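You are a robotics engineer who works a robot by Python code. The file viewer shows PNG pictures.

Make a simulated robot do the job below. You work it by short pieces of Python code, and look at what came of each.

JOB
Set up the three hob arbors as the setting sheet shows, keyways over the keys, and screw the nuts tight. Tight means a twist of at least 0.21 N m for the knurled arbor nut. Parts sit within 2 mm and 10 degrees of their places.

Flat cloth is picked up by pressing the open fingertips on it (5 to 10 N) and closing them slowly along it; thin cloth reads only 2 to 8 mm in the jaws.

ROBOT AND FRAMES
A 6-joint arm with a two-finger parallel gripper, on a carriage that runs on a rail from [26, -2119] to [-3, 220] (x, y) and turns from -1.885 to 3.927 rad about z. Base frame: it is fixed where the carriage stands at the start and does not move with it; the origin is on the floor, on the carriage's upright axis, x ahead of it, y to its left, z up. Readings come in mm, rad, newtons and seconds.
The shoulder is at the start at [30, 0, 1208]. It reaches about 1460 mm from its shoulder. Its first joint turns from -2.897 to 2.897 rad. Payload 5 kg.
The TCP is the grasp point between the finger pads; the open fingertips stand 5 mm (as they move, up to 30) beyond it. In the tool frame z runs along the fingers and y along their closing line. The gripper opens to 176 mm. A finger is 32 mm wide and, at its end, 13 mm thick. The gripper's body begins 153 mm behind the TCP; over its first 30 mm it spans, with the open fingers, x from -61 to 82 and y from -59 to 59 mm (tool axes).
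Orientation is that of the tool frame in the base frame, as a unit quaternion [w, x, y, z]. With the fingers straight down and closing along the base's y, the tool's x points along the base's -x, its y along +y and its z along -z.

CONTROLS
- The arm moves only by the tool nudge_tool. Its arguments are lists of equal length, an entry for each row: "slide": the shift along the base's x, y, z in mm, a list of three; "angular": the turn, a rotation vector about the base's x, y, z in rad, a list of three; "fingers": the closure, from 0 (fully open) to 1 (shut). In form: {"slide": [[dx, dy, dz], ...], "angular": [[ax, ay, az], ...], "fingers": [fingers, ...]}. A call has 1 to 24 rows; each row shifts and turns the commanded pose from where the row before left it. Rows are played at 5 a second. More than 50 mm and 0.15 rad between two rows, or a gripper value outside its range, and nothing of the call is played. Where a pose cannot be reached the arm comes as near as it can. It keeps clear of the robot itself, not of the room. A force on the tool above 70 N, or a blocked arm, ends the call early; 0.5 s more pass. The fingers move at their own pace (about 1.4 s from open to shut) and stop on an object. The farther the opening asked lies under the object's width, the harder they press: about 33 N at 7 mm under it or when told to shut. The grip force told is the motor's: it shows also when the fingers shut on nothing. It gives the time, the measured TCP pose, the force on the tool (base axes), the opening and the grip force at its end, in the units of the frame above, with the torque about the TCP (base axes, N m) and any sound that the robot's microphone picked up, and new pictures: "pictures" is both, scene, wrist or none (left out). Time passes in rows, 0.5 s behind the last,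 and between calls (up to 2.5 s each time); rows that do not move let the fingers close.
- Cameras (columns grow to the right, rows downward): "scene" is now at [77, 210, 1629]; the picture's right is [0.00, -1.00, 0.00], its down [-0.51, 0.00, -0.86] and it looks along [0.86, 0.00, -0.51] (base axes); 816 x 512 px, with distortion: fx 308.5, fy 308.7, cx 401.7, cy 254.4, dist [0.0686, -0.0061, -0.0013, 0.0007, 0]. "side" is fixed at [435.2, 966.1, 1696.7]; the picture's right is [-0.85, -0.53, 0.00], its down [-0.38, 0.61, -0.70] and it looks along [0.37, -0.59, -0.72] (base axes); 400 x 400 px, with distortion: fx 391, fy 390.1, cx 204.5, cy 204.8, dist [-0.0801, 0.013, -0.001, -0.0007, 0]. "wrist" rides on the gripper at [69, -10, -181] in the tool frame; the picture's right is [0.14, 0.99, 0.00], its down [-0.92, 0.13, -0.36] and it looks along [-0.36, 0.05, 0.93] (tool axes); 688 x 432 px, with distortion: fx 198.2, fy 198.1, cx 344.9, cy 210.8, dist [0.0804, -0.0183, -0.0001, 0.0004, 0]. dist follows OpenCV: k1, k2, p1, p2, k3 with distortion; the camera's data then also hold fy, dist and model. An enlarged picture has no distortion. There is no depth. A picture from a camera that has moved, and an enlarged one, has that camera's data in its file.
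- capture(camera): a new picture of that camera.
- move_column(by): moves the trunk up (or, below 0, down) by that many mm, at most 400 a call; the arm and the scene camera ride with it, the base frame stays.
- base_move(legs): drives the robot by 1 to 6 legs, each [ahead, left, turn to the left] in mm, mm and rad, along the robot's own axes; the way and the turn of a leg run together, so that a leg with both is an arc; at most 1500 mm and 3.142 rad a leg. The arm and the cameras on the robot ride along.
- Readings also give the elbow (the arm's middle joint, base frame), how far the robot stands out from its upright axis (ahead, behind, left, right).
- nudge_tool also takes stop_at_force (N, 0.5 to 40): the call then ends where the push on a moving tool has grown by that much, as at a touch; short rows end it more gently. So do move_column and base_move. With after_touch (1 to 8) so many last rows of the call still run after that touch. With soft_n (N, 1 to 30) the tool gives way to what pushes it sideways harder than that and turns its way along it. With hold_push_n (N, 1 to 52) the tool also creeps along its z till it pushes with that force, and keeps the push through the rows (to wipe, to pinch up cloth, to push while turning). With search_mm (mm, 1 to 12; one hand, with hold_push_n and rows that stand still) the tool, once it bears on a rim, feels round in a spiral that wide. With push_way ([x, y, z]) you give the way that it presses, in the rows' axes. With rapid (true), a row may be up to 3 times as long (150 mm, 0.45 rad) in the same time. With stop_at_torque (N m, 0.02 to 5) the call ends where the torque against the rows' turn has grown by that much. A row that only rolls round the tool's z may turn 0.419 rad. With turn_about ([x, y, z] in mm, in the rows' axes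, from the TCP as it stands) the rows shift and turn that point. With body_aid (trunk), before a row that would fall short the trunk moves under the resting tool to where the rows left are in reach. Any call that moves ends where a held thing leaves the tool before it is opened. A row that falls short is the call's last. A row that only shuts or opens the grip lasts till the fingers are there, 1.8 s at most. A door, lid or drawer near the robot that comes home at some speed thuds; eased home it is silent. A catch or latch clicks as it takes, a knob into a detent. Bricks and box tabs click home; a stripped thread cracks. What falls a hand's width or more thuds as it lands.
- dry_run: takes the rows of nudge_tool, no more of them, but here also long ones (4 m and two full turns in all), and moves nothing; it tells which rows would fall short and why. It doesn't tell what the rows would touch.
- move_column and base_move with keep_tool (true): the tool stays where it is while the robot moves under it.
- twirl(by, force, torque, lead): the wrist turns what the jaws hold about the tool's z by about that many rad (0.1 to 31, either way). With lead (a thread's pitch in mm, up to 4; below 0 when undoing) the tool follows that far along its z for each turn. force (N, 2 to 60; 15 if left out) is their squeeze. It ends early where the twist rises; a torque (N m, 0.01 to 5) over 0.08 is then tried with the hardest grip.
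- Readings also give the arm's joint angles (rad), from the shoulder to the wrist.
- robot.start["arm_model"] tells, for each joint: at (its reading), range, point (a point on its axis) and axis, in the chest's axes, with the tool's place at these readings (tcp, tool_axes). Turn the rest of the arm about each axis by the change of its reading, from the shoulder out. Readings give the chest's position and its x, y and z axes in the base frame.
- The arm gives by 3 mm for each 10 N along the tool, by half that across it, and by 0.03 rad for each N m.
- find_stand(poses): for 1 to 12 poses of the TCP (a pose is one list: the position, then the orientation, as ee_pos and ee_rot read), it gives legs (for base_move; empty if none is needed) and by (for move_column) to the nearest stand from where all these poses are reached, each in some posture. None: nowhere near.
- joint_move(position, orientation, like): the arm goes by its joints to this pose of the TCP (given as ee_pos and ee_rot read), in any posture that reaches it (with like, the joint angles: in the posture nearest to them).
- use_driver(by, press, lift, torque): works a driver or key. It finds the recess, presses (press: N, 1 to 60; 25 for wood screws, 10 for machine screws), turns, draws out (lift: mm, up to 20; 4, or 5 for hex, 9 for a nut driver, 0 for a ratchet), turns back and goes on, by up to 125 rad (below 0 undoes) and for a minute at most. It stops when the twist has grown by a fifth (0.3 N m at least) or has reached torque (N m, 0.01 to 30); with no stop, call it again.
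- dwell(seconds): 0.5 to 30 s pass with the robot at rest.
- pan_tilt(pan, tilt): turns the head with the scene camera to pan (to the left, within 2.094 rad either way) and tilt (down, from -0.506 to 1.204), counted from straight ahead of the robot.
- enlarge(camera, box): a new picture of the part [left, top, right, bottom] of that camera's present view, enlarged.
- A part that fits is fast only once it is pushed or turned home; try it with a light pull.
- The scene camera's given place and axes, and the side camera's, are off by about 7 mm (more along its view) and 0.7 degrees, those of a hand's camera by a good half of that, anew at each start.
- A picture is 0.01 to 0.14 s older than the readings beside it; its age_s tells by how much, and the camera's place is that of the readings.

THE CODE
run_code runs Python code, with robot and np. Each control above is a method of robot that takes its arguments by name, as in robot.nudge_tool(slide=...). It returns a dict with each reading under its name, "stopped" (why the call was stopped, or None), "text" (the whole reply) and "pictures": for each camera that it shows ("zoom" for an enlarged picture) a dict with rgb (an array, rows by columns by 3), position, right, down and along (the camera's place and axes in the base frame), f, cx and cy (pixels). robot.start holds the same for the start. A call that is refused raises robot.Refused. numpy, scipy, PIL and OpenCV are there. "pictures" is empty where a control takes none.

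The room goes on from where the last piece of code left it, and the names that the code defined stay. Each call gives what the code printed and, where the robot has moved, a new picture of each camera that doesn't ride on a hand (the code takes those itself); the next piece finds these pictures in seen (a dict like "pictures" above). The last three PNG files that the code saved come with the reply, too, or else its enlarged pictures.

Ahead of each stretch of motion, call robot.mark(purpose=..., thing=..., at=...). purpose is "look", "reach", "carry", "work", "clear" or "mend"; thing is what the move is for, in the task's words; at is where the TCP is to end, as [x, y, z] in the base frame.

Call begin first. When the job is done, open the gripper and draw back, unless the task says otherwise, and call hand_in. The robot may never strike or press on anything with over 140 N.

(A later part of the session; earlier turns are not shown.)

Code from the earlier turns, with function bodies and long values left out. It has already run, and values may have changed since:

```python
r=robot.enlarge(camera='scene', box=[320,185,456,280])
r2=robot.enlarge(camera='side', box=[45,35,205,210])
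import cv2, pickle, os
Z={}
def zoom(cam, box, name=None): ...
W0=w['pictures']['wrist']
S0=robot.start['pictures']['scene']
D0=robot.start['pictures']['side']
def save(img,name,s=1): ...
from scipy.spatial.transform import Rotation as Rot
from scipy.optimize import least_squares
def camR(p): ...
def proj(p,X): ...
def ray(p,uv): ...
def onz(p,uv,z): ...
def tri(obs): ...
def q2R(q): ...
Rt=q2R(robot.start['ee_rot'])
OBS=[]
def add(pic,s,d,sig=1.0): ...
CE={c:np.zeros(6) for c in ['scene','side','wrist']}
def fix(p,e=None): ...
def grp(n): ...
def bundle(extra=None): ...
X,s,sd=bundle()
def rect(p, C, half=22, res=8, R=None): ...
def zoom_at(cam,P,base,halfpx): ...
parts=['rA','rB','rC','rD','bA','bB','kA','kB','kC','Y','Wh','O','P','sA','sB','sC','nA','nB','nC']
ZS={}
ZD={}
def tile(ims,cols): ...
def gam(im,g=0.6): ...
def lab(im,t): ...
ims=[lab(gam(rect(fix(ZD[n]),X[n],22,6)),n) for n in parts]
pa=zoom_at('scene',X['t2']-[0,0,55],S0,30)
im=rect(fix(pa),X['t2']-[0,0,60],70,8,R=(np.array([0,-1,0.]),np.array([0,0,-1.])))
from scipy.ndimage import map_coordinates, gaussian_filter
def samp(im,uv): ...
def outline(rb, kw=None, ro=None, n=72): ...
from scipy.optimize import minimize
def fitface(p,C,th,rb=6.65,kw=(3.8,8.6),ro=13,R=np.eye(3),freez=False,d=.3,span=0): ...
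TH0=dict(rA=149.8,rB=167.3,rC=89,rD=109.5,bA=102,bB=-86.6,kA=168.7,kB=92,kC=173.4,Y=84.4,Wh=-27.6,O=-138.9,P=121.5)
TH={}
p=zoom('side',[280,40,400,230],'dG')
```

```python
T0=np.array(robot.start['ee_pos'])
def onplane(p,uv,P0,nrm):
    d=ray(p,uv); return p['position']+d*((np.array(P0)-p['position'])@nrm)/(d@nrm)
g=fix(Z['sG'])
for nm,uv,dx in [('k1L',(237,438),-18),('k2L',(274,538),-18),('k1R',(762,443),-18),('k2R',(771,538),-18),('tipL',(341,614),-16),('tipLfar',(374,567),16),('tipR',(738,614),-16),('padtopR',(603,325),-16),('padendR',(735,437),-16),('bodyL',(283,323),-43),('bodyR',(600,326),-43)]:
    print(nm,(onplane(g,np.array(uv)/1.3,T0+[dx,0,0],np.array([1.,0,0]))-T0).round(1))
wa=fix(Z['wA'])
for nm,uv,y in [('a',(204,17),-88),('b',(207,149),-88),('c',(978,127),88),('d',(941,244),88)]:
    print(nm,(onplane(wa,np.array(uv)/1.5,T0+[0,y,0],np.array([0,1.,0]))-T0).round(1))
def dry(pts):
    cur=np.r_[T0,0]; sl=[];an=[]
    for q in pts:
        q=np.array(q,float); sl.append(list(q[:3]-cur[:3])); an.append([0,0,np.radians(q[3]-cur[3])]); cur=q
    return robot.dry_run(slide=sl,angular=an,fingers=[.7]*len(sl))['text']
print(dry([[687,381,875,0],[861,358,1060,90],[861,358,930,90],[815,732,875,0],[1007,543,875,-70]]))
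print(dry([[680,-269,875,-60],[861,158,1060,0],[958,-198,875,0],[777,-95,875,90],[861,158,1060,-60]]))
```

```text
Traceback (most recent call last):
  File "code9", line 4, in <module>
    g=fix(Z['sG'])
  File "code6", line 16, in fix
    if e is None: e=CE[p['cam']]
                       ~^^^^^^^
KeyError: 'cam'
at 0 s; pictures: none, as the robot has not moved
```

```python
def zoom(cam, box, name=None):
    p=robot.enlarge(camera=cam, box=box)['pictures']['zoom']; p['cam']=cam
    if name: Z[name]=p
    return p
Z['sG']['cam']='scene'; Z['dG']['cam']='side'
g=fix(Z['sG'])
for nm,uv,dx in [('k1L',(237,438),-18),('k2L',(274,538),-18),('k1R',(762,443),-18),('k2R',(771,538),-18),('tipL',(341,614),-16),('tipLfar',(374,567),16),('tipR',(738,614),-16),('padtopR',(603,325),-16),('padendR',(735,437),-16),('bodyL',(283,323),-43),('bodyR',(600,326),-43)]:
    print(nm,(onplane(g,np.array(uv)/1.3,T0+[dx,0,0],np.array([1.,0,0]))-T0).round(1))
wa=fix(Z['wA'])
for nm,uv,y in [('a',(204,17),-88),('b',(207,149),-88),('c',(978,127),88),('d',(941,244),88)]:
    print(nm,(onplane(wa,np.array(uv)/1.5,T0+[0,y,0],np.array([0,1.,0]))-T0).round(1))
def dry(pts):
    cur=np.r_[T0,0]; sl=[];an=[]
    for q in pts:
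        q=np.array(q,float); sl.append([float(v) for v in q[:3]-cur[:3]]); an.append([0,0,float(np.radians(q[3]-cur[3]))]); cur=q
    return robot.dry_run(slide=sl,angular=an,fingers=[.7]*len(sl))['text']
print(dry([[687,381,875,0],[861,358,1060,90],[861,358,930,90],[815,732,875,0],[1007,543,875,-70]]))
print(dry([[680,-269,875,-60],[861,158,1060,0],[958,-198,875,0],[777,-95,875,90],[861,158,1060,-60]]))
```

```text
k1L [-18.  102.2  88.1]
k2L [-18.  102.9  35.8]
k1R [ -18.  -110.4   84.8]
k2R [ -18.  -109.2   34.9]
tipL [-16.   87.5  -9.8]
tipLfar [ 16.   86.2 -10.3]
tipR [-16.  -89.7 -10.6]
padtopR [-16.  -54.2 139.6]
padendR [-16.  -99.2  86.4]
bodyL [-43.   51.4 156.7]
bodyR [-43.  -62.8 155. ]
a [-16.1 -88.   -0.9]
b [ 14.4 -88.   -1. ]
c [-12.2  88.  -11.4]
d [ 18.9  88.  -11.3]
every row is in reach
every row is in reach
at 0 s; pictures: scene, side
```

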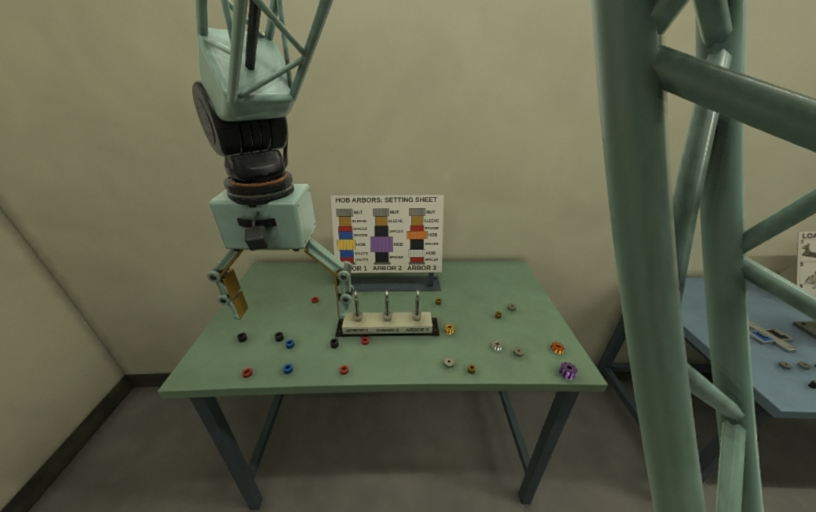

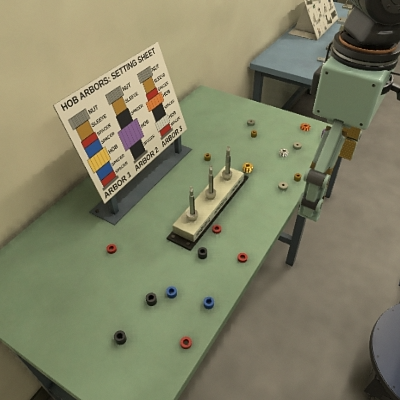

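```python
p=zoom('wrist',[150,165,290,275],'wF1'); save(gam(p['rgb'],.7),'f1.png',2)
p=zoom('wrist',[400,195,540,305],'wF2'); save(gam(p['rgb'],.7),'f2.png',2)
print(p['rgb'].shape)
```

```text
(433, 688, 3)
at 0 s; pictures: f1.png, f2.png
```

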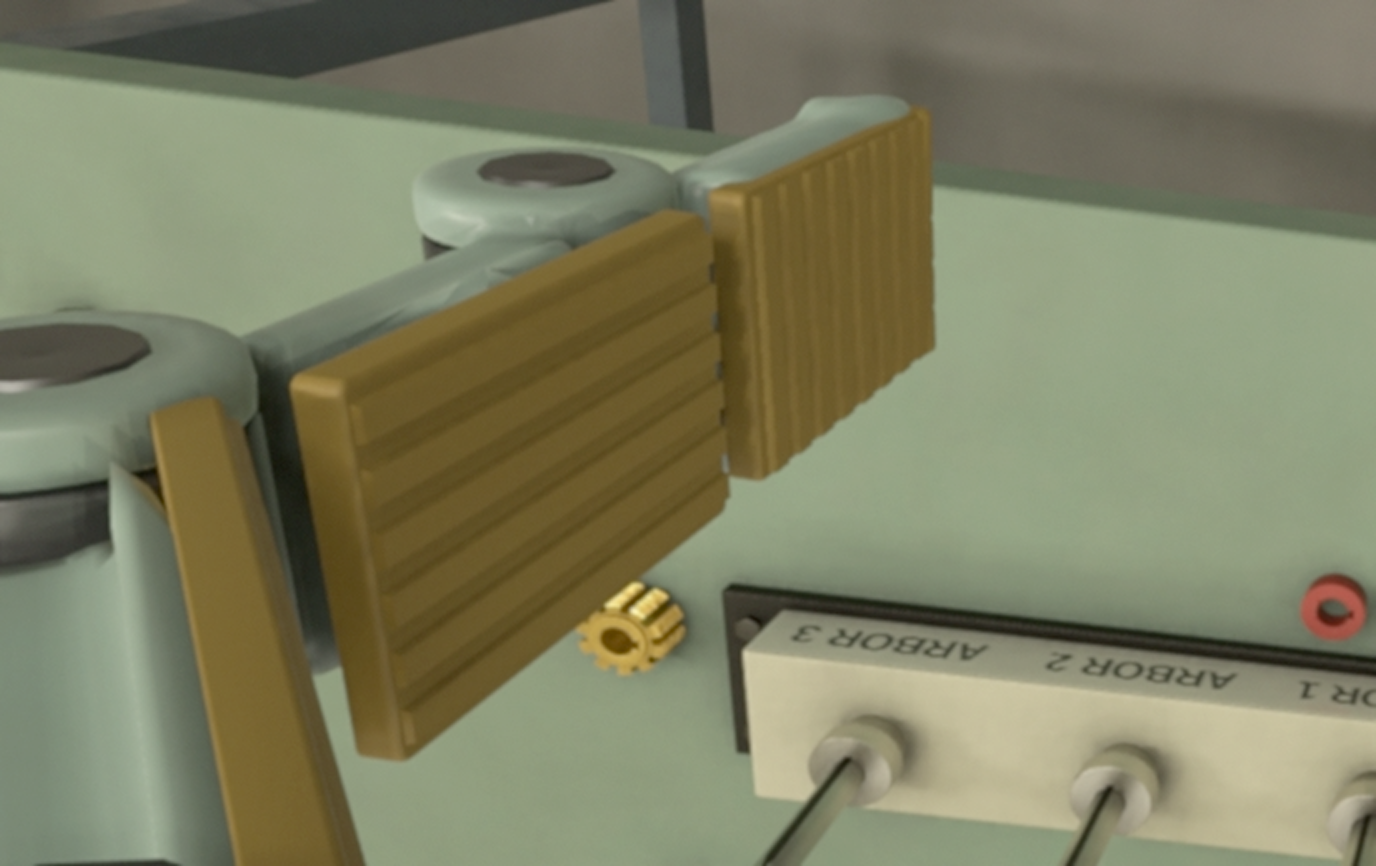

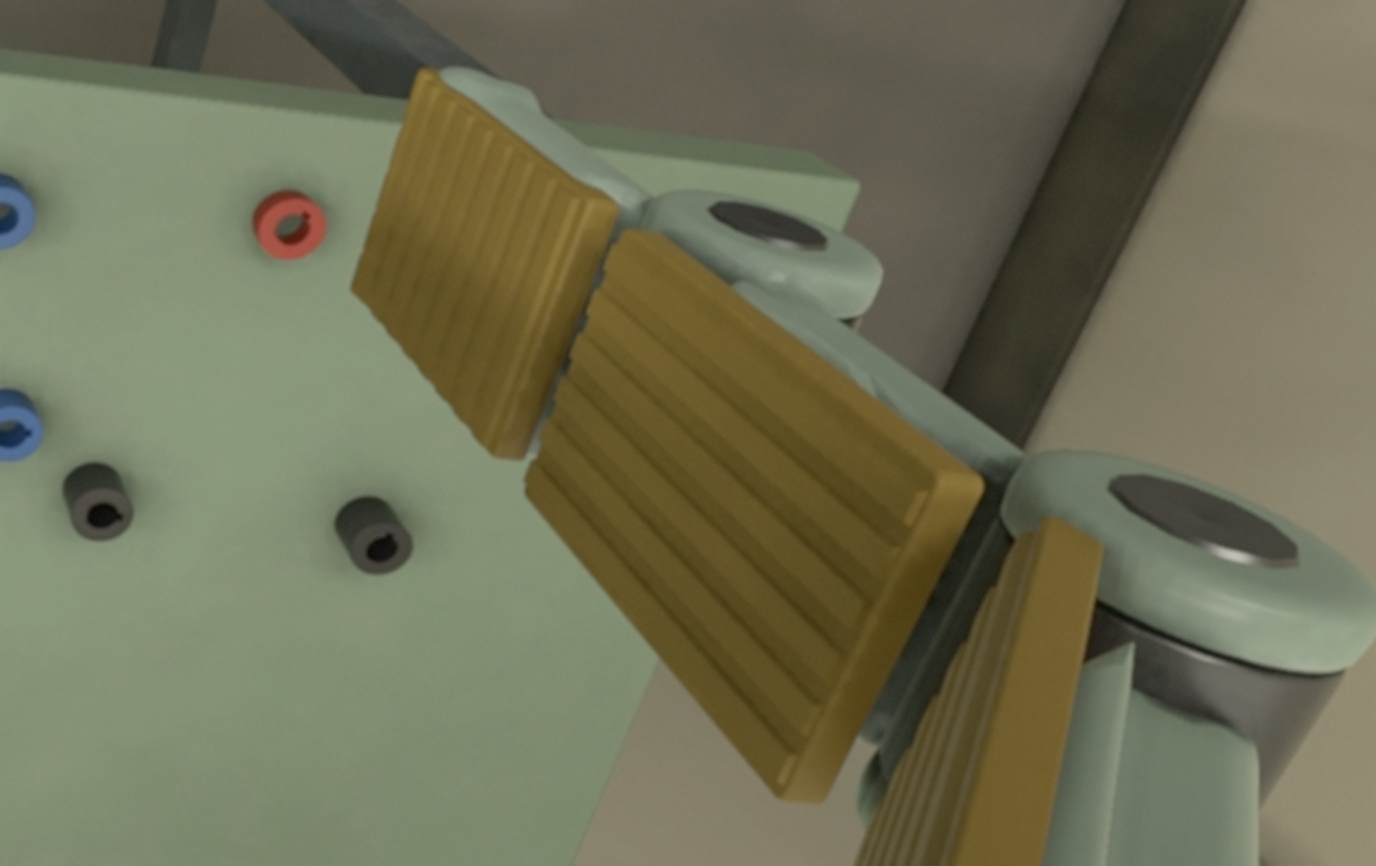

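```python
LOG=[]
cmd=np.array([523.3,419.3,1232.8,0.]); fcur=0.
def fw(w): return float(np.clip(1-w/176.,0,1))
def rounded(pts,rad):
    pts=[np.array(p,float) for p in pts]; out=[pts[0]]
    if np.isscalar(rad): rad=[rad]*len(pts)
    for i in range(1,len(pts)-1):
        a,b,c=pts[i-1],pts[i],pts[i+1]; la,lc=np.linalg.norm(b-a),np.linalg.norm(c-b)
        ra=min(rad[i-1],la*(.5 if i>1 else 1)); rc=min(rad[i-1],lc*(.5 if i<len(pts)-2 else 1))
        p0=b+(a-b)/la*ra; p2=b+(c-b)/lc*rc
        for t in np.linspace(0,1,25): out.append((1-t)**2*p0+2*t*(1-t)*b+t*t*p2)
    out.append(pts[-1]); out=np.array(out)
    s=np.r_[0,np.cumsum(np.linalg.norm(np.diff(out,axis=0),axis=1))]
    S=np.linspace(0,s[-1],600)
    return np.stack([np.interp(S,s,out[:,k]) for k in range(3)],1),S
def plan(pts,yaw=None,w=None,rad=60,ys=(0,0),ws=(0,0),vmax=46.):
    # pts: waypoints after the present one; ys/ws: mm at the start and the end that are free of turn / finger motion
    P,S=rounded([cmd[:3]]+list(pts),rad); L=S[-1]
    def ramp(m): return np.clip((S-m[0])/max(L-m[0]-m[1],1e-6),0,1)
    y1=cmd[3] if yaw is None else np.radians(yaw)
    Y=cmd[3]+(y1-cmd[3])*ramp(ys)
    F=fcur+((fcur if w is None else fw(w))-fcur)*ramp(ws)
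    c=np.r_[0,np.cumsum(np.maximum(np.diff(S)/vmax,np.abs(np.diff(Y))/.146))]
    n=max(2,int(np.ceil(c[-1]+1.7)))
    v=np.ones(n); 
    if n>=5: v[0]=.35; v[1]=.8; v[-1]=.3; v[-2]=.85
    elif n>=3: v[0]=.6; v[-1]=.5
    t=np.r_[0,np.cumsum(v)]/v.sum()*c[-1]
    Q=np.stack([np.interp(t,c,a) for a in (P[:,0],P[:,1],P[:,2],Y,F)],1)
    return Q
def show(r):
    q=r['ee_rot']; R=q2R(q); yaw=np.degrees(np.arctan2(-R[1,0],-R[0,0]))
    print('t',r['clock'],'pos',r['ee_pos'],'err',(np.array(r['ee_pos'])-cmd[:3]).round(1),'yaw %.1f'%yaw,'tilt',R[:2,2].round(3),'F',r['ft_force'],'M',r['moment'],'w',r['gripper_width'],r['finger_force'],'STOP '+str(r['stopped']) if r['stopped'] else '', r.get('sound',''))
last=None
def play(Q,**kw):
    global cmd,fcur,last
    D=np.diff(Q,axis=0)
    for i in range(0,len(D),24):
        d=D[i:i+24]
        r=robot.nudge_tool(slide=d[:,:3].tolist(),angular=[[0,0,float(a)] for a in d[:,3]],fingers=[float(np.clip(f,0,1)) for f in Q[i+1:i+25,4]],**kw)
        last=r; LOG.append((Q,kw,r))
        cmd=Q[min(i+24,len(D)),:4].copy(); fcur=float(Q[min(i+24,len(D)),4])
        if r['stopped']:
            show(r); print(r['text'])
            R=q2R(r['ee_rot']); y=np.arctan2(-R[1,0],-R[0,0]); y+=2*np.pi*np.round((cmd[3]-y)/2/np.pi)
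            cmd=np.r_[r['ee_pos'],y]; return r
    show(r); return r
def wpic():
    p=robot.capture(camera='wrist')['pictures']['wrist']; p['cam']='wrist'; p['ee']=(np.array(last['ee_pos']),q2R(last['ee_rot'])); return p
KEY=np.radians(180.5)
robot.mark(purpose='reach',thing='red spacer',at=[687,381,875])
Q=plan([[687,381,1010],[687,381,915]],yaw=-14.7,w=50,rad=90,ys=(0,40),ws=(0,120))
print(len(Q)-1)
r=play(Q); print(r['text'])
W1=wpic(); save(W1['rgb'],'w.png',1.5)
T,R=W1['ee']; print(R.T@(W1['position']-T),camR(W1)@R)
```

```text
10
t 2.5 pos [686.9, 379.5, 915.1] err [-0.1 -1.5  0.1] yaw -14.7 tilt [-0.002  0.   ] F [-0.6, 0.3, 0.1] M [0.0, -0.03, 0.01] w 50.2 0.1  
clock: 2.5
ee_pos: [686.9, 379.5, 915.1]
ee_rot: [-0.001, 0.128, 0.992, 0.0]
ft_force: [-0.6, 0.3, 0.1]
moment: [0.0, -0.03, 0.01]
gripper_width: 50.2
finger_force: 0.1
joint angles: [-0.524, 0.784, 0.0, 1.847, 0.003, 0.513, 0.777]
elbow: [457.2, 243.1, 1638.0]
joints allow a turn about the tool's z of: [2.094, -3.665]
trunk travel left (down, up): [-175.0, 175.0]
robot x, y, heading: [1.3, 0.8, -0.007]
stands out: [759.0, 247.0, 452.0, 2351.0]
chest position: [-0.3, -0.0, 1208.0]
chest axes: [[1.0, 0.0, 0.0001], [0.0, 1.0, 0.0001], [-0.0001, -0.0001, 1.0]]
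head pan, tilt: [0.0, 0.539]
[  69.905  -10.026 -181.559] [[ 0.139  0.99  -0.002]
 [-0.923  0.129 -0.363]
 [-0.359  0.052  0.932]]
at 2 s; pictures: scene, side, w.png
```

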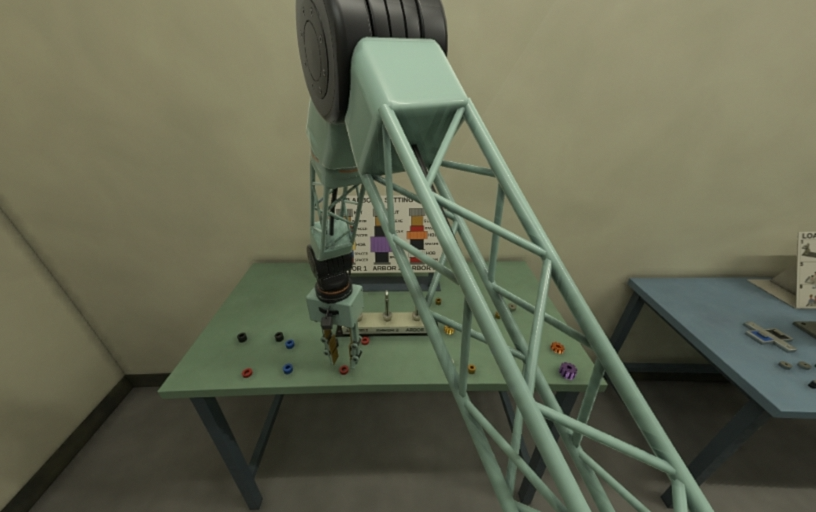

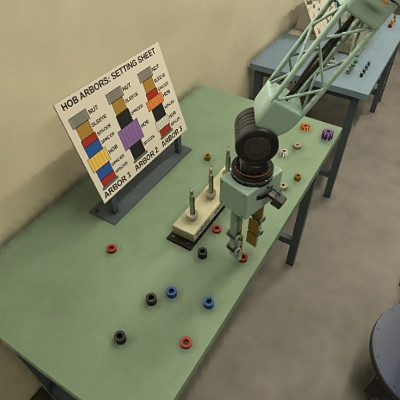

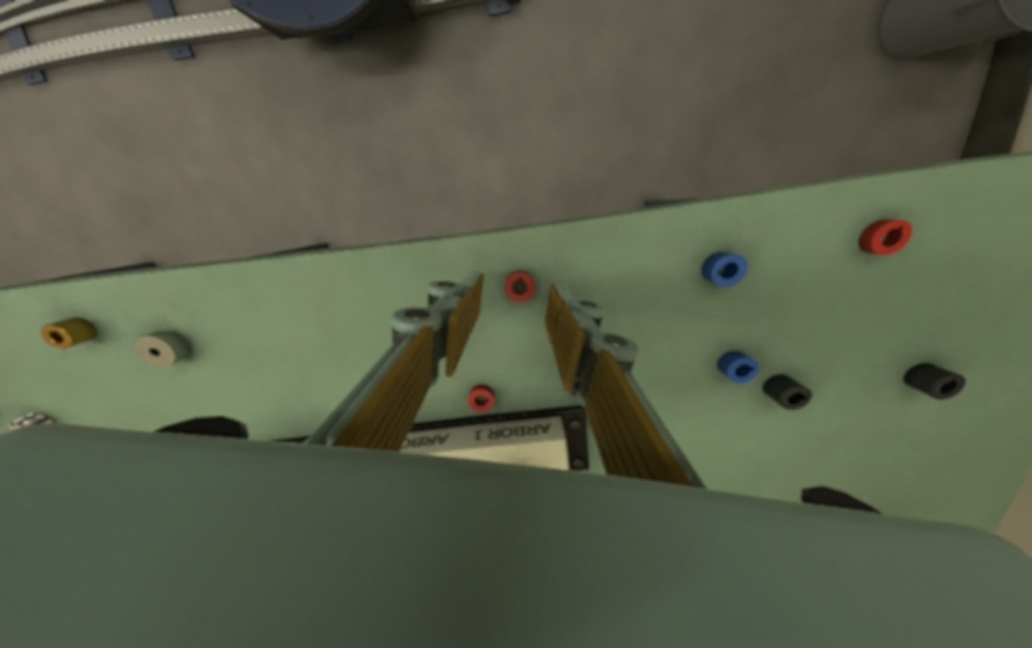

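```python
def orth(M):
    u,_,vt=np.linalg.svd(M); return u@vt
RCT=orth((camR(W0)@Rt+camR(W1)@W1['ee'][1])/2)  # tool->cam
TCT=np.array([69,-10.1,-181.5])
STOPS={}
def newstop(name,p,ee):
    Rc=camR(p).T@RCT; Rm=orth((Rc+ee[1])/2)
    Tm=(ee[0]+p['position']-Rm@TCT)/2
    STOPS[name]=dict(T=Tm,R=Rm,d=np.zeros(6),cmd=cmd.copy(),pic=p); p['stop']=name; return name
def toolpose(name,d=None):
    s=STOPS[name]; d=s['d'] if d is None else d
    return s['T']+d[:3],Rot.from_rotvec(d[3:]).as_matrix()@s['R']
def wfix(p,e=None,d=None,tool=False):
    e=CE['wrist'] if e is None else e
    T,R=(np.zeros(3),np.eye(3)) if tool else toolpose(p['stop'],d)
    q=dict(p); q['position']=T+R@(TCT+RCT.T@e[:3])
    q['right'],q['down'],q['along']=Rot.from_rotvec(e[3:]).as_matrix()@RCT@R.T
    return q
newstop('s0',W0,(T0,Rt)); STOPS['s0']['cmd']=np.array([523.3,419.3,1232.8,0.]); newstop('s1',W1,W1['ee'])
for k in ['wA','wP','wF1','wF2']: Z[k]['stop']='s0'
def wzoom(W,P,half=36,tool=False):
    uv=proj(wfix(W,tool=tool),P)[0]
    uv=np.clip(uv,[half*688/432+1,half+1],[687-half*688/432,431-half])
    p=zoom('wrist',[int(uv[0]-half*688/432),int(uv[1]-half),int(uv[0]+half*688/432),int(uv[1]+half)]); p['stop']=W['stop']; return p
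GEO={n:dict(rb=6.65,kw=(3.8,8.6),ro=13) for n in parts if n[0] in 'rbk'}
for n in ['Y','Wh','O','P']: GEO[n]=dict(rb=6.65,kw=(3.8,8.6),ro=None)
for n in ['sA','sB','sC']: GEO[n]=dict(rb=5.3,kw=None,ro=10.7); TH[n]=0.
for n in ['nA','nB','nC']: GEO[n]=dict(rb=4.2,kw=None,ro=14.8); TH[n]=0.
def overlay(q,C,th,n,R=np.eye(3),half=22,res=6):
    ex,ey=R@np.array([0,-1,0.]),R@np.array([-1,0,0.])
    im=np.ascontiguousarray(gam(rect(q,C,half,res,(ex,ey))))
    P,_=outline(**GEO[n],n=36); c,s=np.cos(th),np.sin(th); P=P@np.array([[c,s],[-s,c]])
    for x,y in P: cv2.circle(im,(int((half-y)*res),int((half-x)*res)),1,(0,255,255),-1)
    return lab(im,n)
def measure(W,names,span=4):
    out=[];ims=[]
    for n in names:
        p=wzoom(W,X[n]); q=wfix(p)
        C,th,sc=fitface(q,X[n],TH[n],span=span,**GEO[n])
        out.append((p,n,proj(q,C)[0],1.0)); ims.append(overlay(q,C,th,n))
        print(n,'d',(C-X[n]).round(2),'dth %.1f sc %.1f'%(np.degrees(th-TH[n]),sc))
    return out,ims
o1,ims=measure(W1,['rB','rC','bB','bA','kB','kA','rA','nC','sC'],span=6)
save(tile(ims,5),'m.png')
pF=wzoom(W1,[0,0,15],48,tool=True); save(gam(pF['rgb'],.7),'f.png',2)
```

```text
rB d [-0.96  0.03  0.  ] dth 0.8 sc 6.2
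rC d [-0.87 -0.17  0.  ] dth 0.3 sc 6.4
bB d [-0.85  1.26  0.  ] dth -0.0 sc 6.9
bA d [-0.86  0.73  0.  ] dth -0.2 sc 6.8
kB d [-0.44  1.11  0.  ] dth -1.1 sc 7.3
kA d [0.1  2.89 0.  ] dth -0.9 sc 6.9
rA d [-1.27  2.32  0.  ] dth -0.6 sc 7.4
nC d [-1.13 -0.31  0.  ] dth 3.7 sc 8.2
sC d [-1.29  0.37  0.  ] dth 1.6 sc 6.6
at 2 s; pictures: m.png, f.png
```

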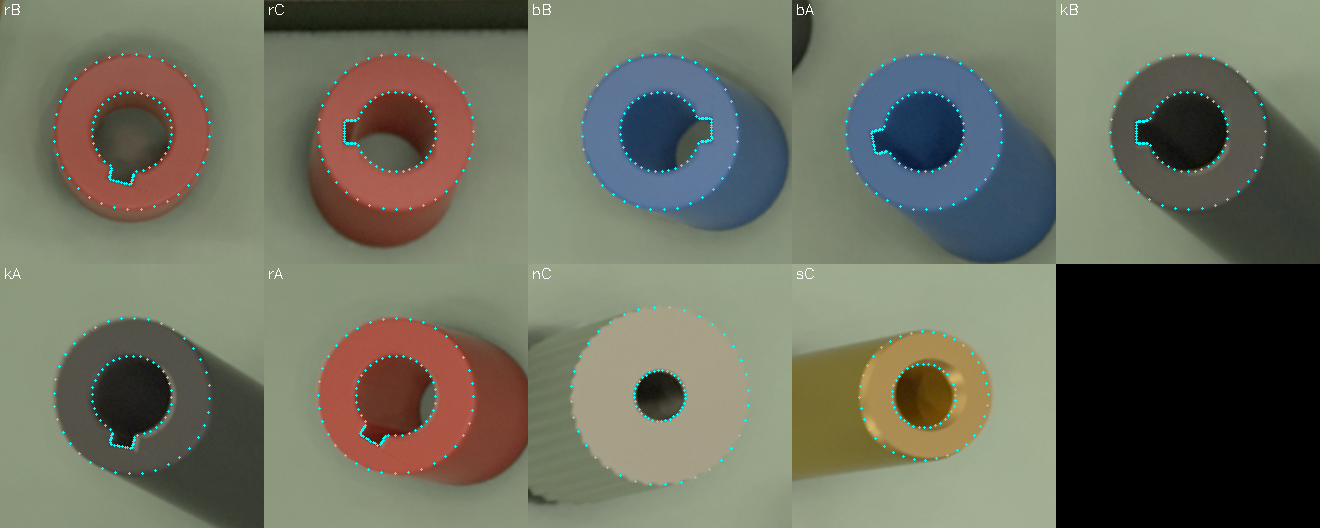

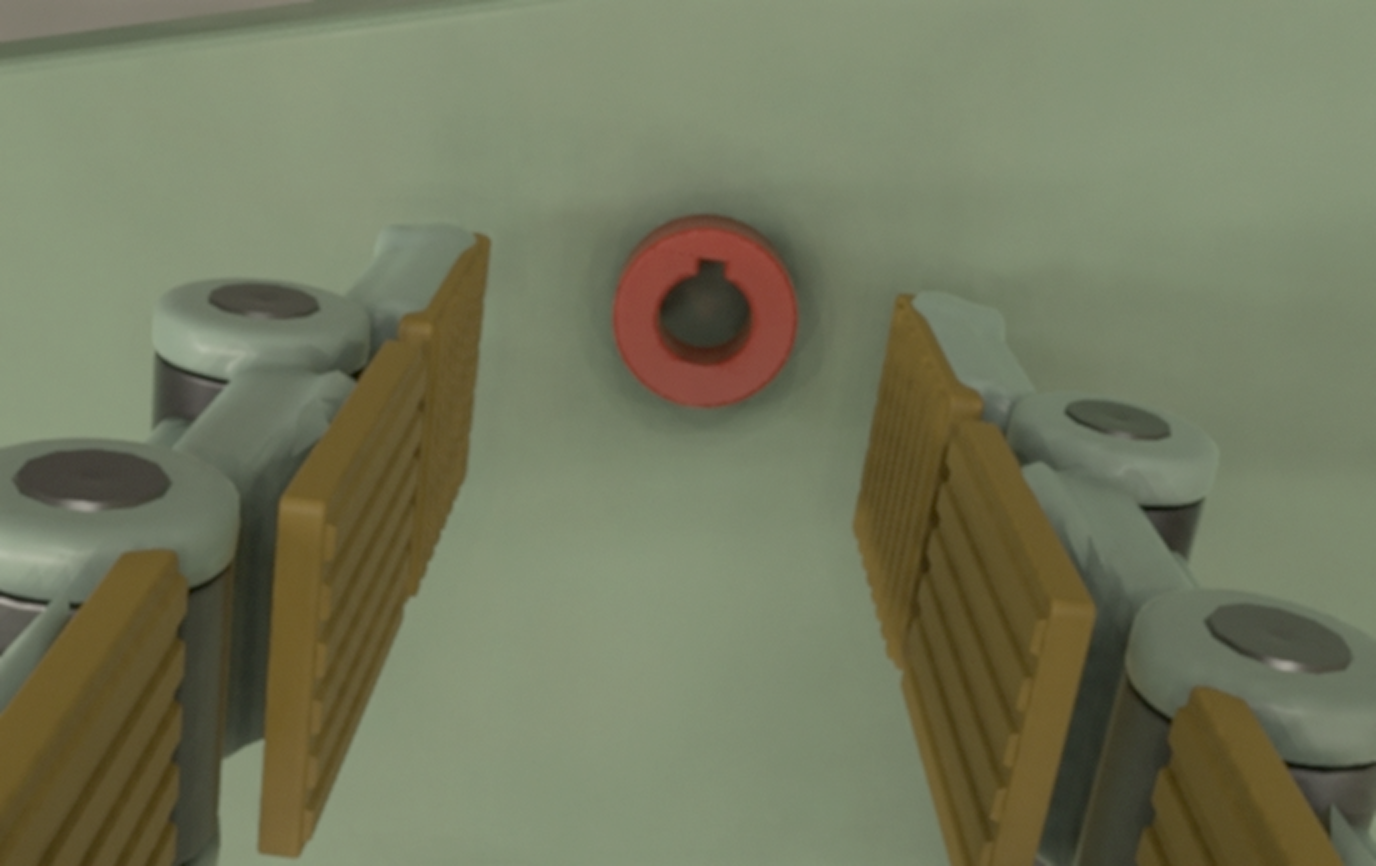

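```python
OB=[o for o in OBS if o[1][0] in 'tB' and o[1] not in parts]
OB+=[(o[0],o[1],o[2],1.5) for o in OBS if o[0]['cam']=='wrist' and o[1] in parts]
for n in parts:
    for ZZ in (ZS,ZD):
        if n=='P' and ZZ is ZD: continue
        q=fix(ZZ[n]); C,th,sc=fitface(q,X[n],TH[n],span=1.6,**GEO[n]); OB.append((ZZ[n],n,proj(q,C)[0],.5 if n[0]!='s' else 1.))
OB+=[(p,n,uv,.6 if n[0]!='s' else 2.) for p,n,uv,_ in o1]
FO=[]
def addf(p,w,side,d):
    for k,v in d.items(): FO.append((p,w,side,k,np.array(v)/2.))
addf(Z['wF1'],176,-1,{'a+':(930,109),'a-':(935,348),'b+':(747,188),'b-':(768,476),'c+':(345,381),'c-':(409,759),'k+':(545,168)})
addf(Z['wF2'],176,1,{'a+':(419,70),'a-':(351,289),'b+':(590,200),'b-':(494,456),'c+':(938,473),'c-':(780,799),'k+':(768,225),'l+':(1204,519)})
addf(pF,50,-1,{'a+':(490,238),'a-':(467,474),'b+':(432,320),'b-':(416,594),'c+':(323,503),'c-':(301,857),'k+':(263,300),'l+':(92,478)})
addf(pF,50,1,{'a+':(897,297),'a-':(853,525),'b+':(950,396),'b-':(893,664),'c+':(1053,603),'k+':(1118,419),'l+':(1279,638)})
FS=np.array([16,0,0, 16,0,-40, 16,0,-90, 18,18,-41, 18,18,-91, 30.])
def bundle2(verbose=True):
    global FS
    names=sorted({o[1] for o in OB}); groups=sorted({grp(n) for n in names}); st=[s for s in STOPS if any(o[0].get('stop')==s for o in OB)]
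    nN,nG=len(names),len(groups)
    x0=np.concatenate([CE['scene'],CE['side'],CE['wrist']]+[X[n][:2] for n in names]+[[np.mean([X[n][2] for n in names if grp(n)==g]) for g in groups],FS]+[STOPS[s]['d'] for s in st])
    def unpack(x):
        ce=dict(scene=x[:6],side=x[6:12],wrist=x[12:18]); i=18+2*nN
        zz=dict(zip(groups,x[i:i+nG])); fs=x[i+nG:i+nG+16]; dd=dict(zip(st,x[i+nG+16:].reshape(-1,6)))
        return ce,{n:np.array([x[18+2*j],x[19+2*j],zz[grp(n)]]) for j,n in enumerate(names)},fs,dd
    def res(x):
        ce,XX,fs,dd=unpack(x); r=[]; cache={}
        for p,n,uv,s in OB:
            key=p.get('stop',p['cam'])
            if key not in cache: cache[key]=wfix(p,ce['wrist'],dd[key]) if p['cam']=='wrist' else fix(p,ce[p['cam']])
            q=dict(p); q.update({k:cache[key][k] for k in('position','right','down','along')})
            r+=list((proj(q,XX[n])[0]-uv)/s)
        qt=wfix(W0,ce['wrist'],tool=True)
        for p,w,side,k,uv in FO:
            f=fs[3*'abckl'.index(k[0]):][:3]
            P=[f[0]*(1 if k[1]=='+' else -1),side*((88 if w==176 else 25.1)+f[1]),(5 if w==176 else fs[15])+f[2]]
            q=dict(p); q.update({k:qt[k] for k in('position','right','down','along')})
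            r+=list((proj(q,P)[0]-uv)/1.3)
        r+=[fs[1]/.4,fs[2]/.7,(fs[15]+fs[2]-29.7)/.8,(fs[4]-fs[1])/.3]
        for c,k in [('scene',1),('side',1),('wrist',.55)]:
            r+=list(ce[c][:3]/(np.array([4,4,6])*k))+list(ce[c][3:]/(0.008*k))
        for s in st: r+=list(dd[s][:3]/.5)+list(dd[s][3:]/.0015)
        r+=[(np.linalg.norm(XX['t1']-XX['t3'])-200)/.2]
        return np.array(r)
    s=least_squares(res,x0,x_scale='jac')
    ce,XX,FS,dd=unpack(s.x); CE.update(ce); X.update(XX)
    for k in st: STOPS[k]['d']=dd[k]
    sd=np.sqrt(np.diag(np.linalg.inv(s.jac.T@s.jac)))
    if verbose:
        print('rms',np.sqrt(np.mean(s.fun**2)),'max',np.abs(s.fun).max(),'wrist',CE['wrist'],sd[12:18]); print('FS',FS)
        print({g:round(float(s.x[18+2*nN+i]),1) for i,g in enumerate(groups)},sd[18+2*nN:18+2*nN+nG])
        for k in st: print(k,dd[k],'true-cmd',(toolpose(k)[0]-STOPS[k]['cmd'][:3]).round(2),'tilt',toolpose(k)[1][:2,2])
    return s,sd
s,sd=bundle2()
for n in X: print(n,X[n].round(1),end='; ')
T,R=toolpose('s1'); print('\nrB in tool',R.T@(X['rB']-T))
```

```text
rms 0.5887719656998704 max 3.9791953353451057 wrist [ 2.577  1.475 -4.159  0.001  0.002  0.006] [0.192 0.345 0.68  0.001 0.001 0.001]
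FS [ 15.599   0.242  -0.018  15.685   1.436 -39.483  15.729   2.94  -89.635  16.936  18.119 -43.764  17.016  19.308 -93.841  30.039]
{'B': 886.4, 'O': 862.0, 'P': 876.8, 'Wh': 861.9, 'Y': 866.9, 'b': 861.9, 'k': 867.0, 'n': 860.9, 'r': 856.9, 's': 864.0, 't': 1008.0} [1.128 1.167 1.813 1.101 1.073 1.031 1.03  1.05  1.034 1.071 0.97 ]
s0 [-0.048 -0.036  0.076  0.001  0.    -0.   ] true-cmd [-0.36 -0.83  0.06] tilt [-0.002  0.001]
s1 [ 0.036 -0.009 -0.076  0.001 -0.     0.   ] true-cmd [-0.5  -1.31  0.05] tilt [-0.002  0.002]
B1 [824.5 409.  886.4]; B2 [828.2 111.  886.4]; B3 [897.2 111.7 886.4]; B4 [892.5 411.1 886.4]; O [ 771.7 -279.8  862. ]; P [ 681.2 -268.   876.8]; Wh [777.5 -93.3 861.9]; Y [845.9  49.7 866.9]; bA [784.2 572.3 861.9]; bB [690.4 548.7 861.9]; kA [813.2 734.5 867. ]; kB [813.7 616.1 867. ]; kC [783.2 430.1 867. ]; nA [ 959.7 -196.1  860.9]; nB [ 752.1 -152.4  860.9]; nC [708.5  69.6 860.9]; rA [680.7 662.7 856.9]; rB [686.1 383.3 856.9]; rC [796.6 332.8 856.9]; rD [1004.9  546.6  856.9]; sA [989.8  71.9 864. ]; sB [ 915.9 -135.2  864. ]; sC [685.6   5.8 864. ]; t1 [ 860.3  360.4 1008. ]; t2 [ 861.6  260.5 1008. ]; t3 [ 863.   160.5 1008. ]; 
rB in tool [ 1.156  3.313 58.151]
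at 2 s; pictures: none, as the robot has not moved
```

```python
TAB=846.9; TIP=30.
H=dict(Y=20,Wh=15,O=15,P=30); OD=dict(Y=32,Wh=30,O=36,P=40)
for n in parts:
    if n not in H: H[n]=dict(r=10,b=15,k=20,s=17.3,n=14)[n[0]]; OD[n]=dict(r=26,b=26,k=26,s=22,n=30)[n[0]]
def grasp(n,stop,gap=1.5,under=8,**kw):
    T,R=toolpose(stop); d=X[n]-T
    ztop=TIP+gap-H[n]
    d=X[n]-(T+R@np.array([0,0,ztop]))
    tgt=cmd[:3]+d
    robot.mark(purpose='reach',thing=NAME[n],at=[float(v) for v in tgt.round(1)])
    L=-d[2]; fr=np.array([0,.3,.68,.93,1.]); fl=np.array([0,.6,.95,1,1.])
    Q=np.array([np.r_[cmd[:2]+d[:2]*b,cmd[2]+d[2]*a,cmd[3],fcur] for a,b in zip(fr,fl)])
    Q=np.vstack([Q,np.r_[Q[-1,:4],fw(OD[n]-under)],np.r_[Q[-1,:4],fw(OD[n]-under)]])
    return play(Q,**kw)
NAME={n:dict(r='red spacer',b='blue spacer',k='black spacer',s='sleeve',n='nut').get(n[0]) for n in parts}
NAME.update(Y='yellow hob',Wh='white hob',O='orange hob',P='purple hob')
r=grasp('rB','s1',stop_at_force=8)
W2=wpic(); newstop('s2',W2,W2['ee'])
def inhand(W,n,th,ztop,span=2,freez=True):
    p=wzoom(W,[0,0,ztop],36,tool=True); q=wfix(p,tool=True)
    Rf=np.diag([-1.,1,-1])  # axes like the base's at yaw 0
    C,th,sc=fitface(q,[0,0,ztop],th,R=Rf,span=span,freez=freez,**GEO[n])
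    print('in hand',n,C.round(2),'keyway rel %.1f'%np.degrees(th),'sc %.1f'%sc)
    return C,th,overlay(q,C,th,n,R=Rf,res=10),p
C,th,im,p=inhand(W2,'rB',TH['rB']-cmd[3],21.5)
save(im,'m.png'); save(gam(p['rgb']),'f.png',1.5)
```

```text
t 5.3 pos [687.5, 384.0, 879.2] err [ 0.8 -0.6  0.8] yaw -14.7 tilt [0.    0.002] F [0.1, -1.1, -0.8] M [0.01, -0.01, -0.01] w 25.4 21.1 STOP stopped in row 5: the force on the tool changed by as much as was asked; the commanded pose now lies on the row's line, as far along as the tool got 
clock: 5.3
ee_pos: [687.5, 384.0, 879.2]
ee_rot: [0.0, 0.128, 0.992, 0.001]
ft_force: [0.1, -1.1, -0.8]
moment: [0.01, -0.01, -0.01]
gripper_width: 25.4
finger_force: 21.1
joint angles: [-0.529, 0.831, 0.0, 1.848, 0.002, 0.463, 0.784]
elbow: [470.6, 257.8, 1612.4]
joints allow a turn about the tool's z of: [2.094, -3.665]
trunk travel left (down, up): [-175.0, 175.0]
robot x, y, heading: [1.3, 0.8, -0.007]
stands out: [758.0, 247.0, 452.0, 2351.0]
chest position: [-0.2, 0.2, 1207.9]
chest axes: [[1.0, 0.0, 0.0], [0.0, 1.0, 0.0], [0.0, 0.0, 1.0]]
head pan, tilt: [0.0, 0.539]
stopped in row 5: the force on the tool changed by as much as was asked; the commanded pose now lies on the row's line, as far along as the tool got
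in hand rB [ 0.23 -0.1  20.57] keyway rel 182.3 sc 5.7
at 5 s; pictures: scene, side, m.png, f.png
```

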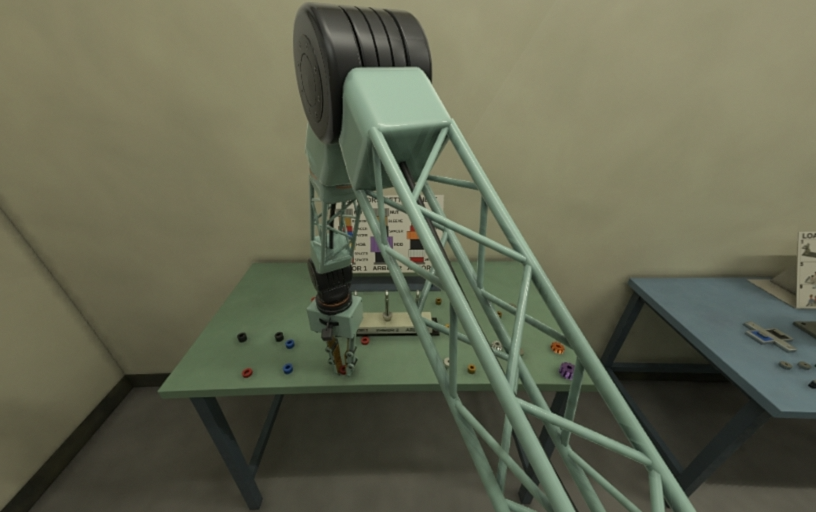

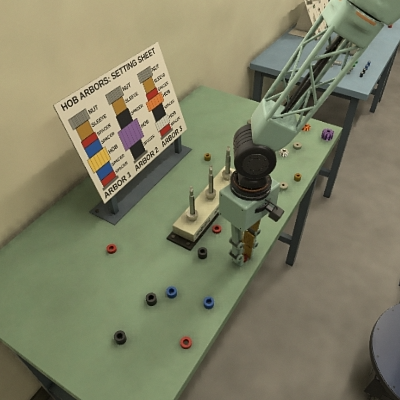

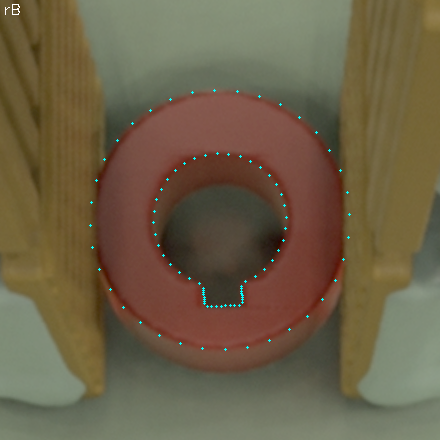

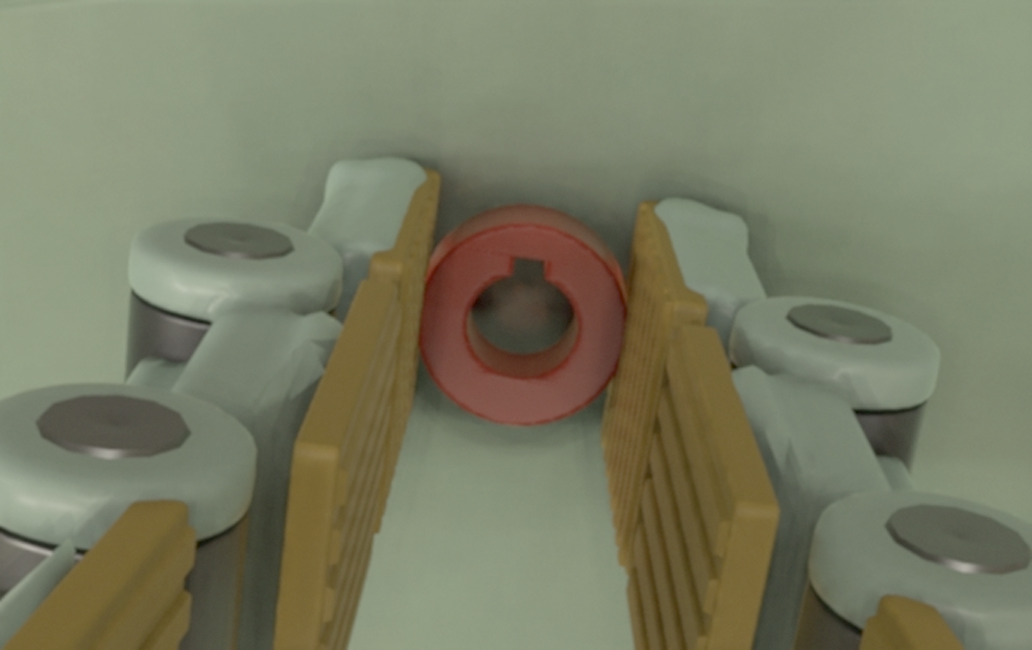

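```python
cmd=LOG[-1][0][-1,:4].copy(); print(cmd)
def clearance(Q):
    # least height of the fingertips over an arbor tip while the hand's footprint is over it
    t=np.linspace(0,len(Q)-1,400); D=np.stack([np.interp(t,np.arange(len(Q)),Q[:,k]) for k in range(5)],1); m=1e9
    for a in('t1','t2','t3'):
        d=X[a][:2]-D[:,:2]; c,s=np.cos(D[:,3]),np.sin(D[:,3]); u=np.abs(c*d[:,0]+s*d[:,1]); v=np.abs(-s*d[:,0]+c*d[:,1])
        k=(u<18+7+12)&(v<88*(1-D[:,4])+31+7+10)
        if k.any(): m=min(m,(D[k,2]-32-X[a][2]).min())
    return round(float(m),1)
def carry(n,arb,C,th,hov=8,off=(0,0),yaw=None,go=True):
    y=np.degrees(KEY-th) if yaw is None else yaw
    y=y+360*np.round((np.degrees(cmd[3])+WANT.get(n,0)-y)/360)
    Rz=Rot.from_euler('z',y,degrees=True).as_matrix()@np.diag([-1.,1,-1])
    tgt=X[arb]+[off[0],off[1],hov]-Rz@np.array([C[0],C[1],C[2]+H[n]])
    d=tgt[:2]-cmd[:2]; L=np.linalg.norm(d); u=d/L
    for back in np.arange(70,400,10.):
        b=min(back,L)
        pts=[cmd[:3]+[0,0,50],np.r_[tgt[:2]-u*b,tgt[2]+16],np.r_[tgt[:2],tgt[2]+16],tgt]
        if b>=L-5: pts=pts[1:]; pts[0][:2]=cmd[:2]
        Q=plan(pts,yaw=y,rad=[45,70,30][-(len(pts)-1):],ys=(35,12))
        if clearance(Q)>hov-3: break
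    print('rows',len(Q)-1,'clear',clearance(Q),'yaw',round(y,1),'tgt',tgt.round(1),'back',b)
    if not go: return Q
    robot.mark(purpose='carry',thing=NAME[n],at=[float(v) for v in tgt.round(1)])
    return play(Q)
WANT={}
r=carry('rB','t1',C,th,off=(0.3,1.0))
W3=wpic(); newstop('s3',W3,W3['ee'])
C,th,im,p=inhand(W3,'rB',th,20.8)
save(W3['rgb'],'w.png',1.5)
p=wzoom(W3,[0,0,70],48,tool=True); save(gam(p['rgb']),'f.png',2)
```

```text
[686.654 384.556 878.355  -0.257]
rows 8 clear 6.6 yaw -1.8 tgt [ 860.8  361.5 1046.5] back 70.0
t 7.4 pos [860.6, 361.3, 1046.7] err [-0.2 -0.2  0.2] yaw -1.9 tilt [0.    0.004] F [-0.1, -0.5, -0.5] M [0.03, -0.11, -0.02] w 25.4 32.1  
in hand rB [ 0.11 -0.06 21.01] keyway rel 181.1 sc 7.0
at 7 s; pictures: scene, side, w.png, f.png
```

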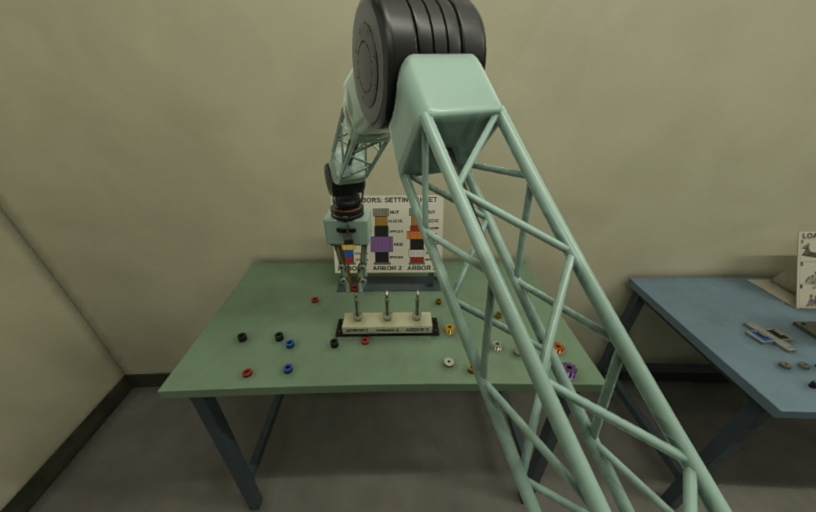

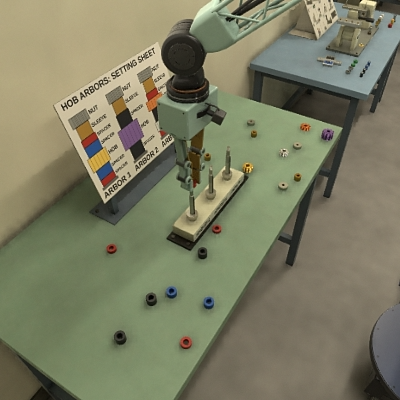

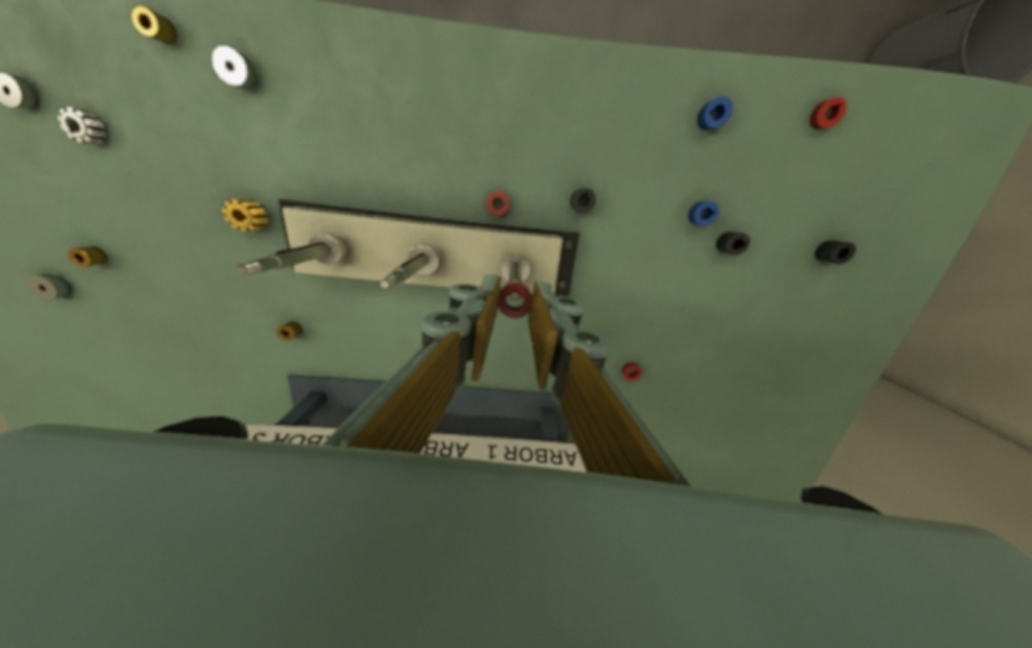

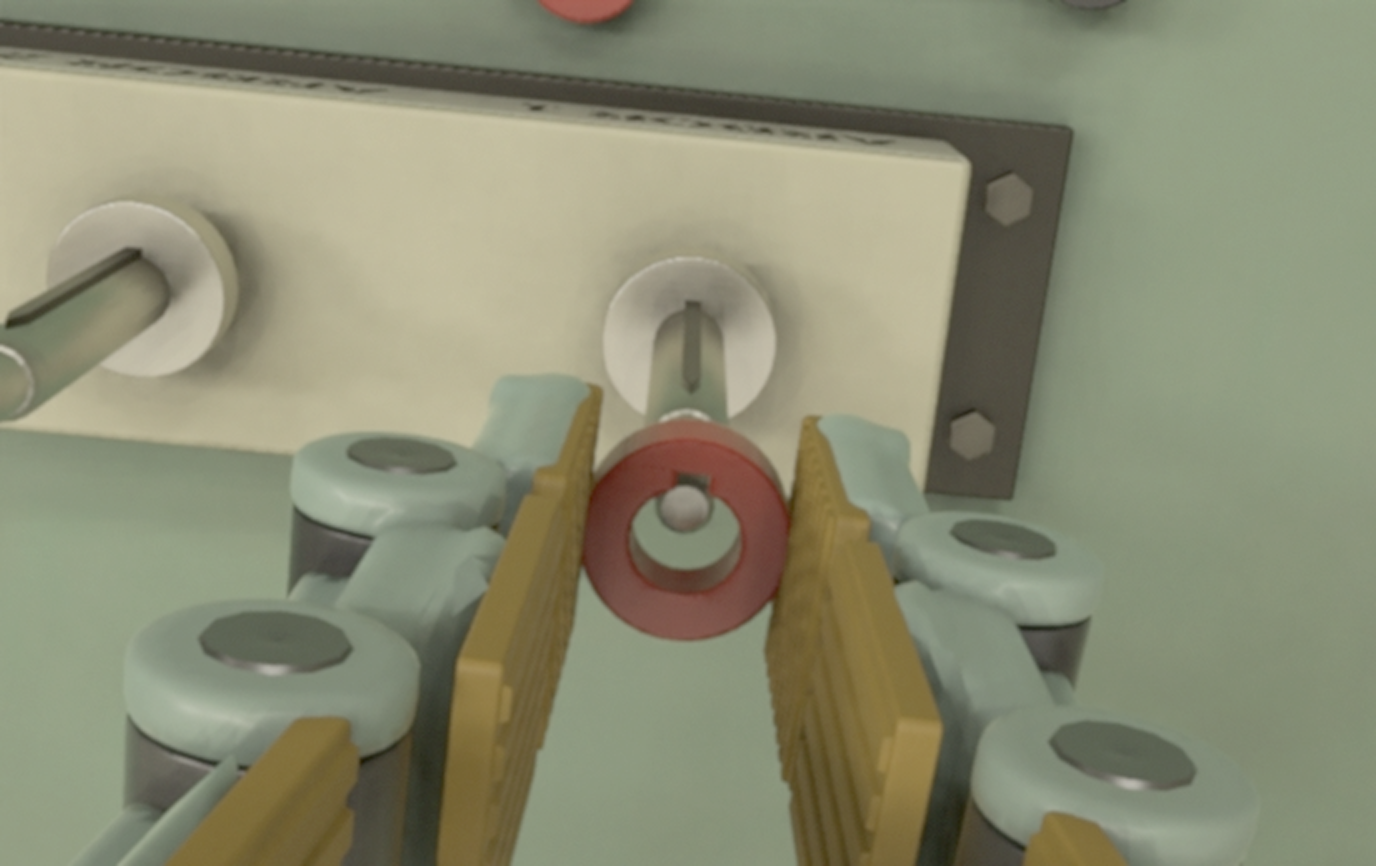

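```python
for i in '123':
    GEO['t'+i]=dict(rb=2.9,kw=None,ro=None); TH['t'+i]=0.
    GEO['c'+i]=dict(rb=16,kw=None,ro=None); TH['c'+i]=0.; X['c'+i]=X['t'+i]-[0,0,100]
o3,ims=measure(W3,['rC','kC','bB','bA','kB','kA','rA','rD','nC','sC','Y','Wh','nA','sA','sB','t1','t2','t3','c1','c2','c3'],span=2.4)
save(tile(ims,6),'m.png')
```

```text
rC d [1.39 0.75 0.  ] dth 1.1 sc 6.3
kC d [1.58 0.67 0.  ] dth -2.4 sc 4.7
bB d [1.85 0.79 0.  ] dth -0.4 sc 7.0
bA d [1.67 0.6  0.  ] dth 0.7 sc 6.3
kB d [1.6  0.45 0.  ] dth 1.0 sc 6.6
kA d [1.62 0.26 0.  ] dth -0.4 sc 6.4
rA d [1.92 0.51 0.  ] dth 0.4 sc 6.9
rD d [1.5  0.41 0.  ] dth 0.6 sc 5.4
nC d [1.36 0.87 0.  ] dth -1.2 sc 12.5
sC d [1.12 0.85 0.  ] dth -0.6 sc 9.0
Y d [1.3  0.23 0.  ] dth -0.1 sc 9.6
Wh d [1.29 0.4  0.  ] dth 0.4 sc 9.9
nA d [ 1.23 -0.62  0.  ] dth -0.4 sc 6.3
sA d [ 1.12 -0.16  0.  ] dth 0.7 sc 5.9
sB d [ 1.11 -0.35  0.  ] dth 0.1 sc 6.5
t1 d [1.   0.98 0.  ] dth 0.9 sc 6.9
t2 d [1.03 0.64 0.  ] dth 1.7 sc 9.2
t3 d [0.92 0.46 0.  ] dth -1.2 sc 5.6
c1 d [1.46 0.91 0.  ] dth 1.2 sc 5.0
c2 d [1.31 0.4  0.  ] dth -1.3 sc 5.2
c3 d [1.3  0.26 0.  ] dth 2.9 sc 4.9
at 7 s; pictures: m.png
```

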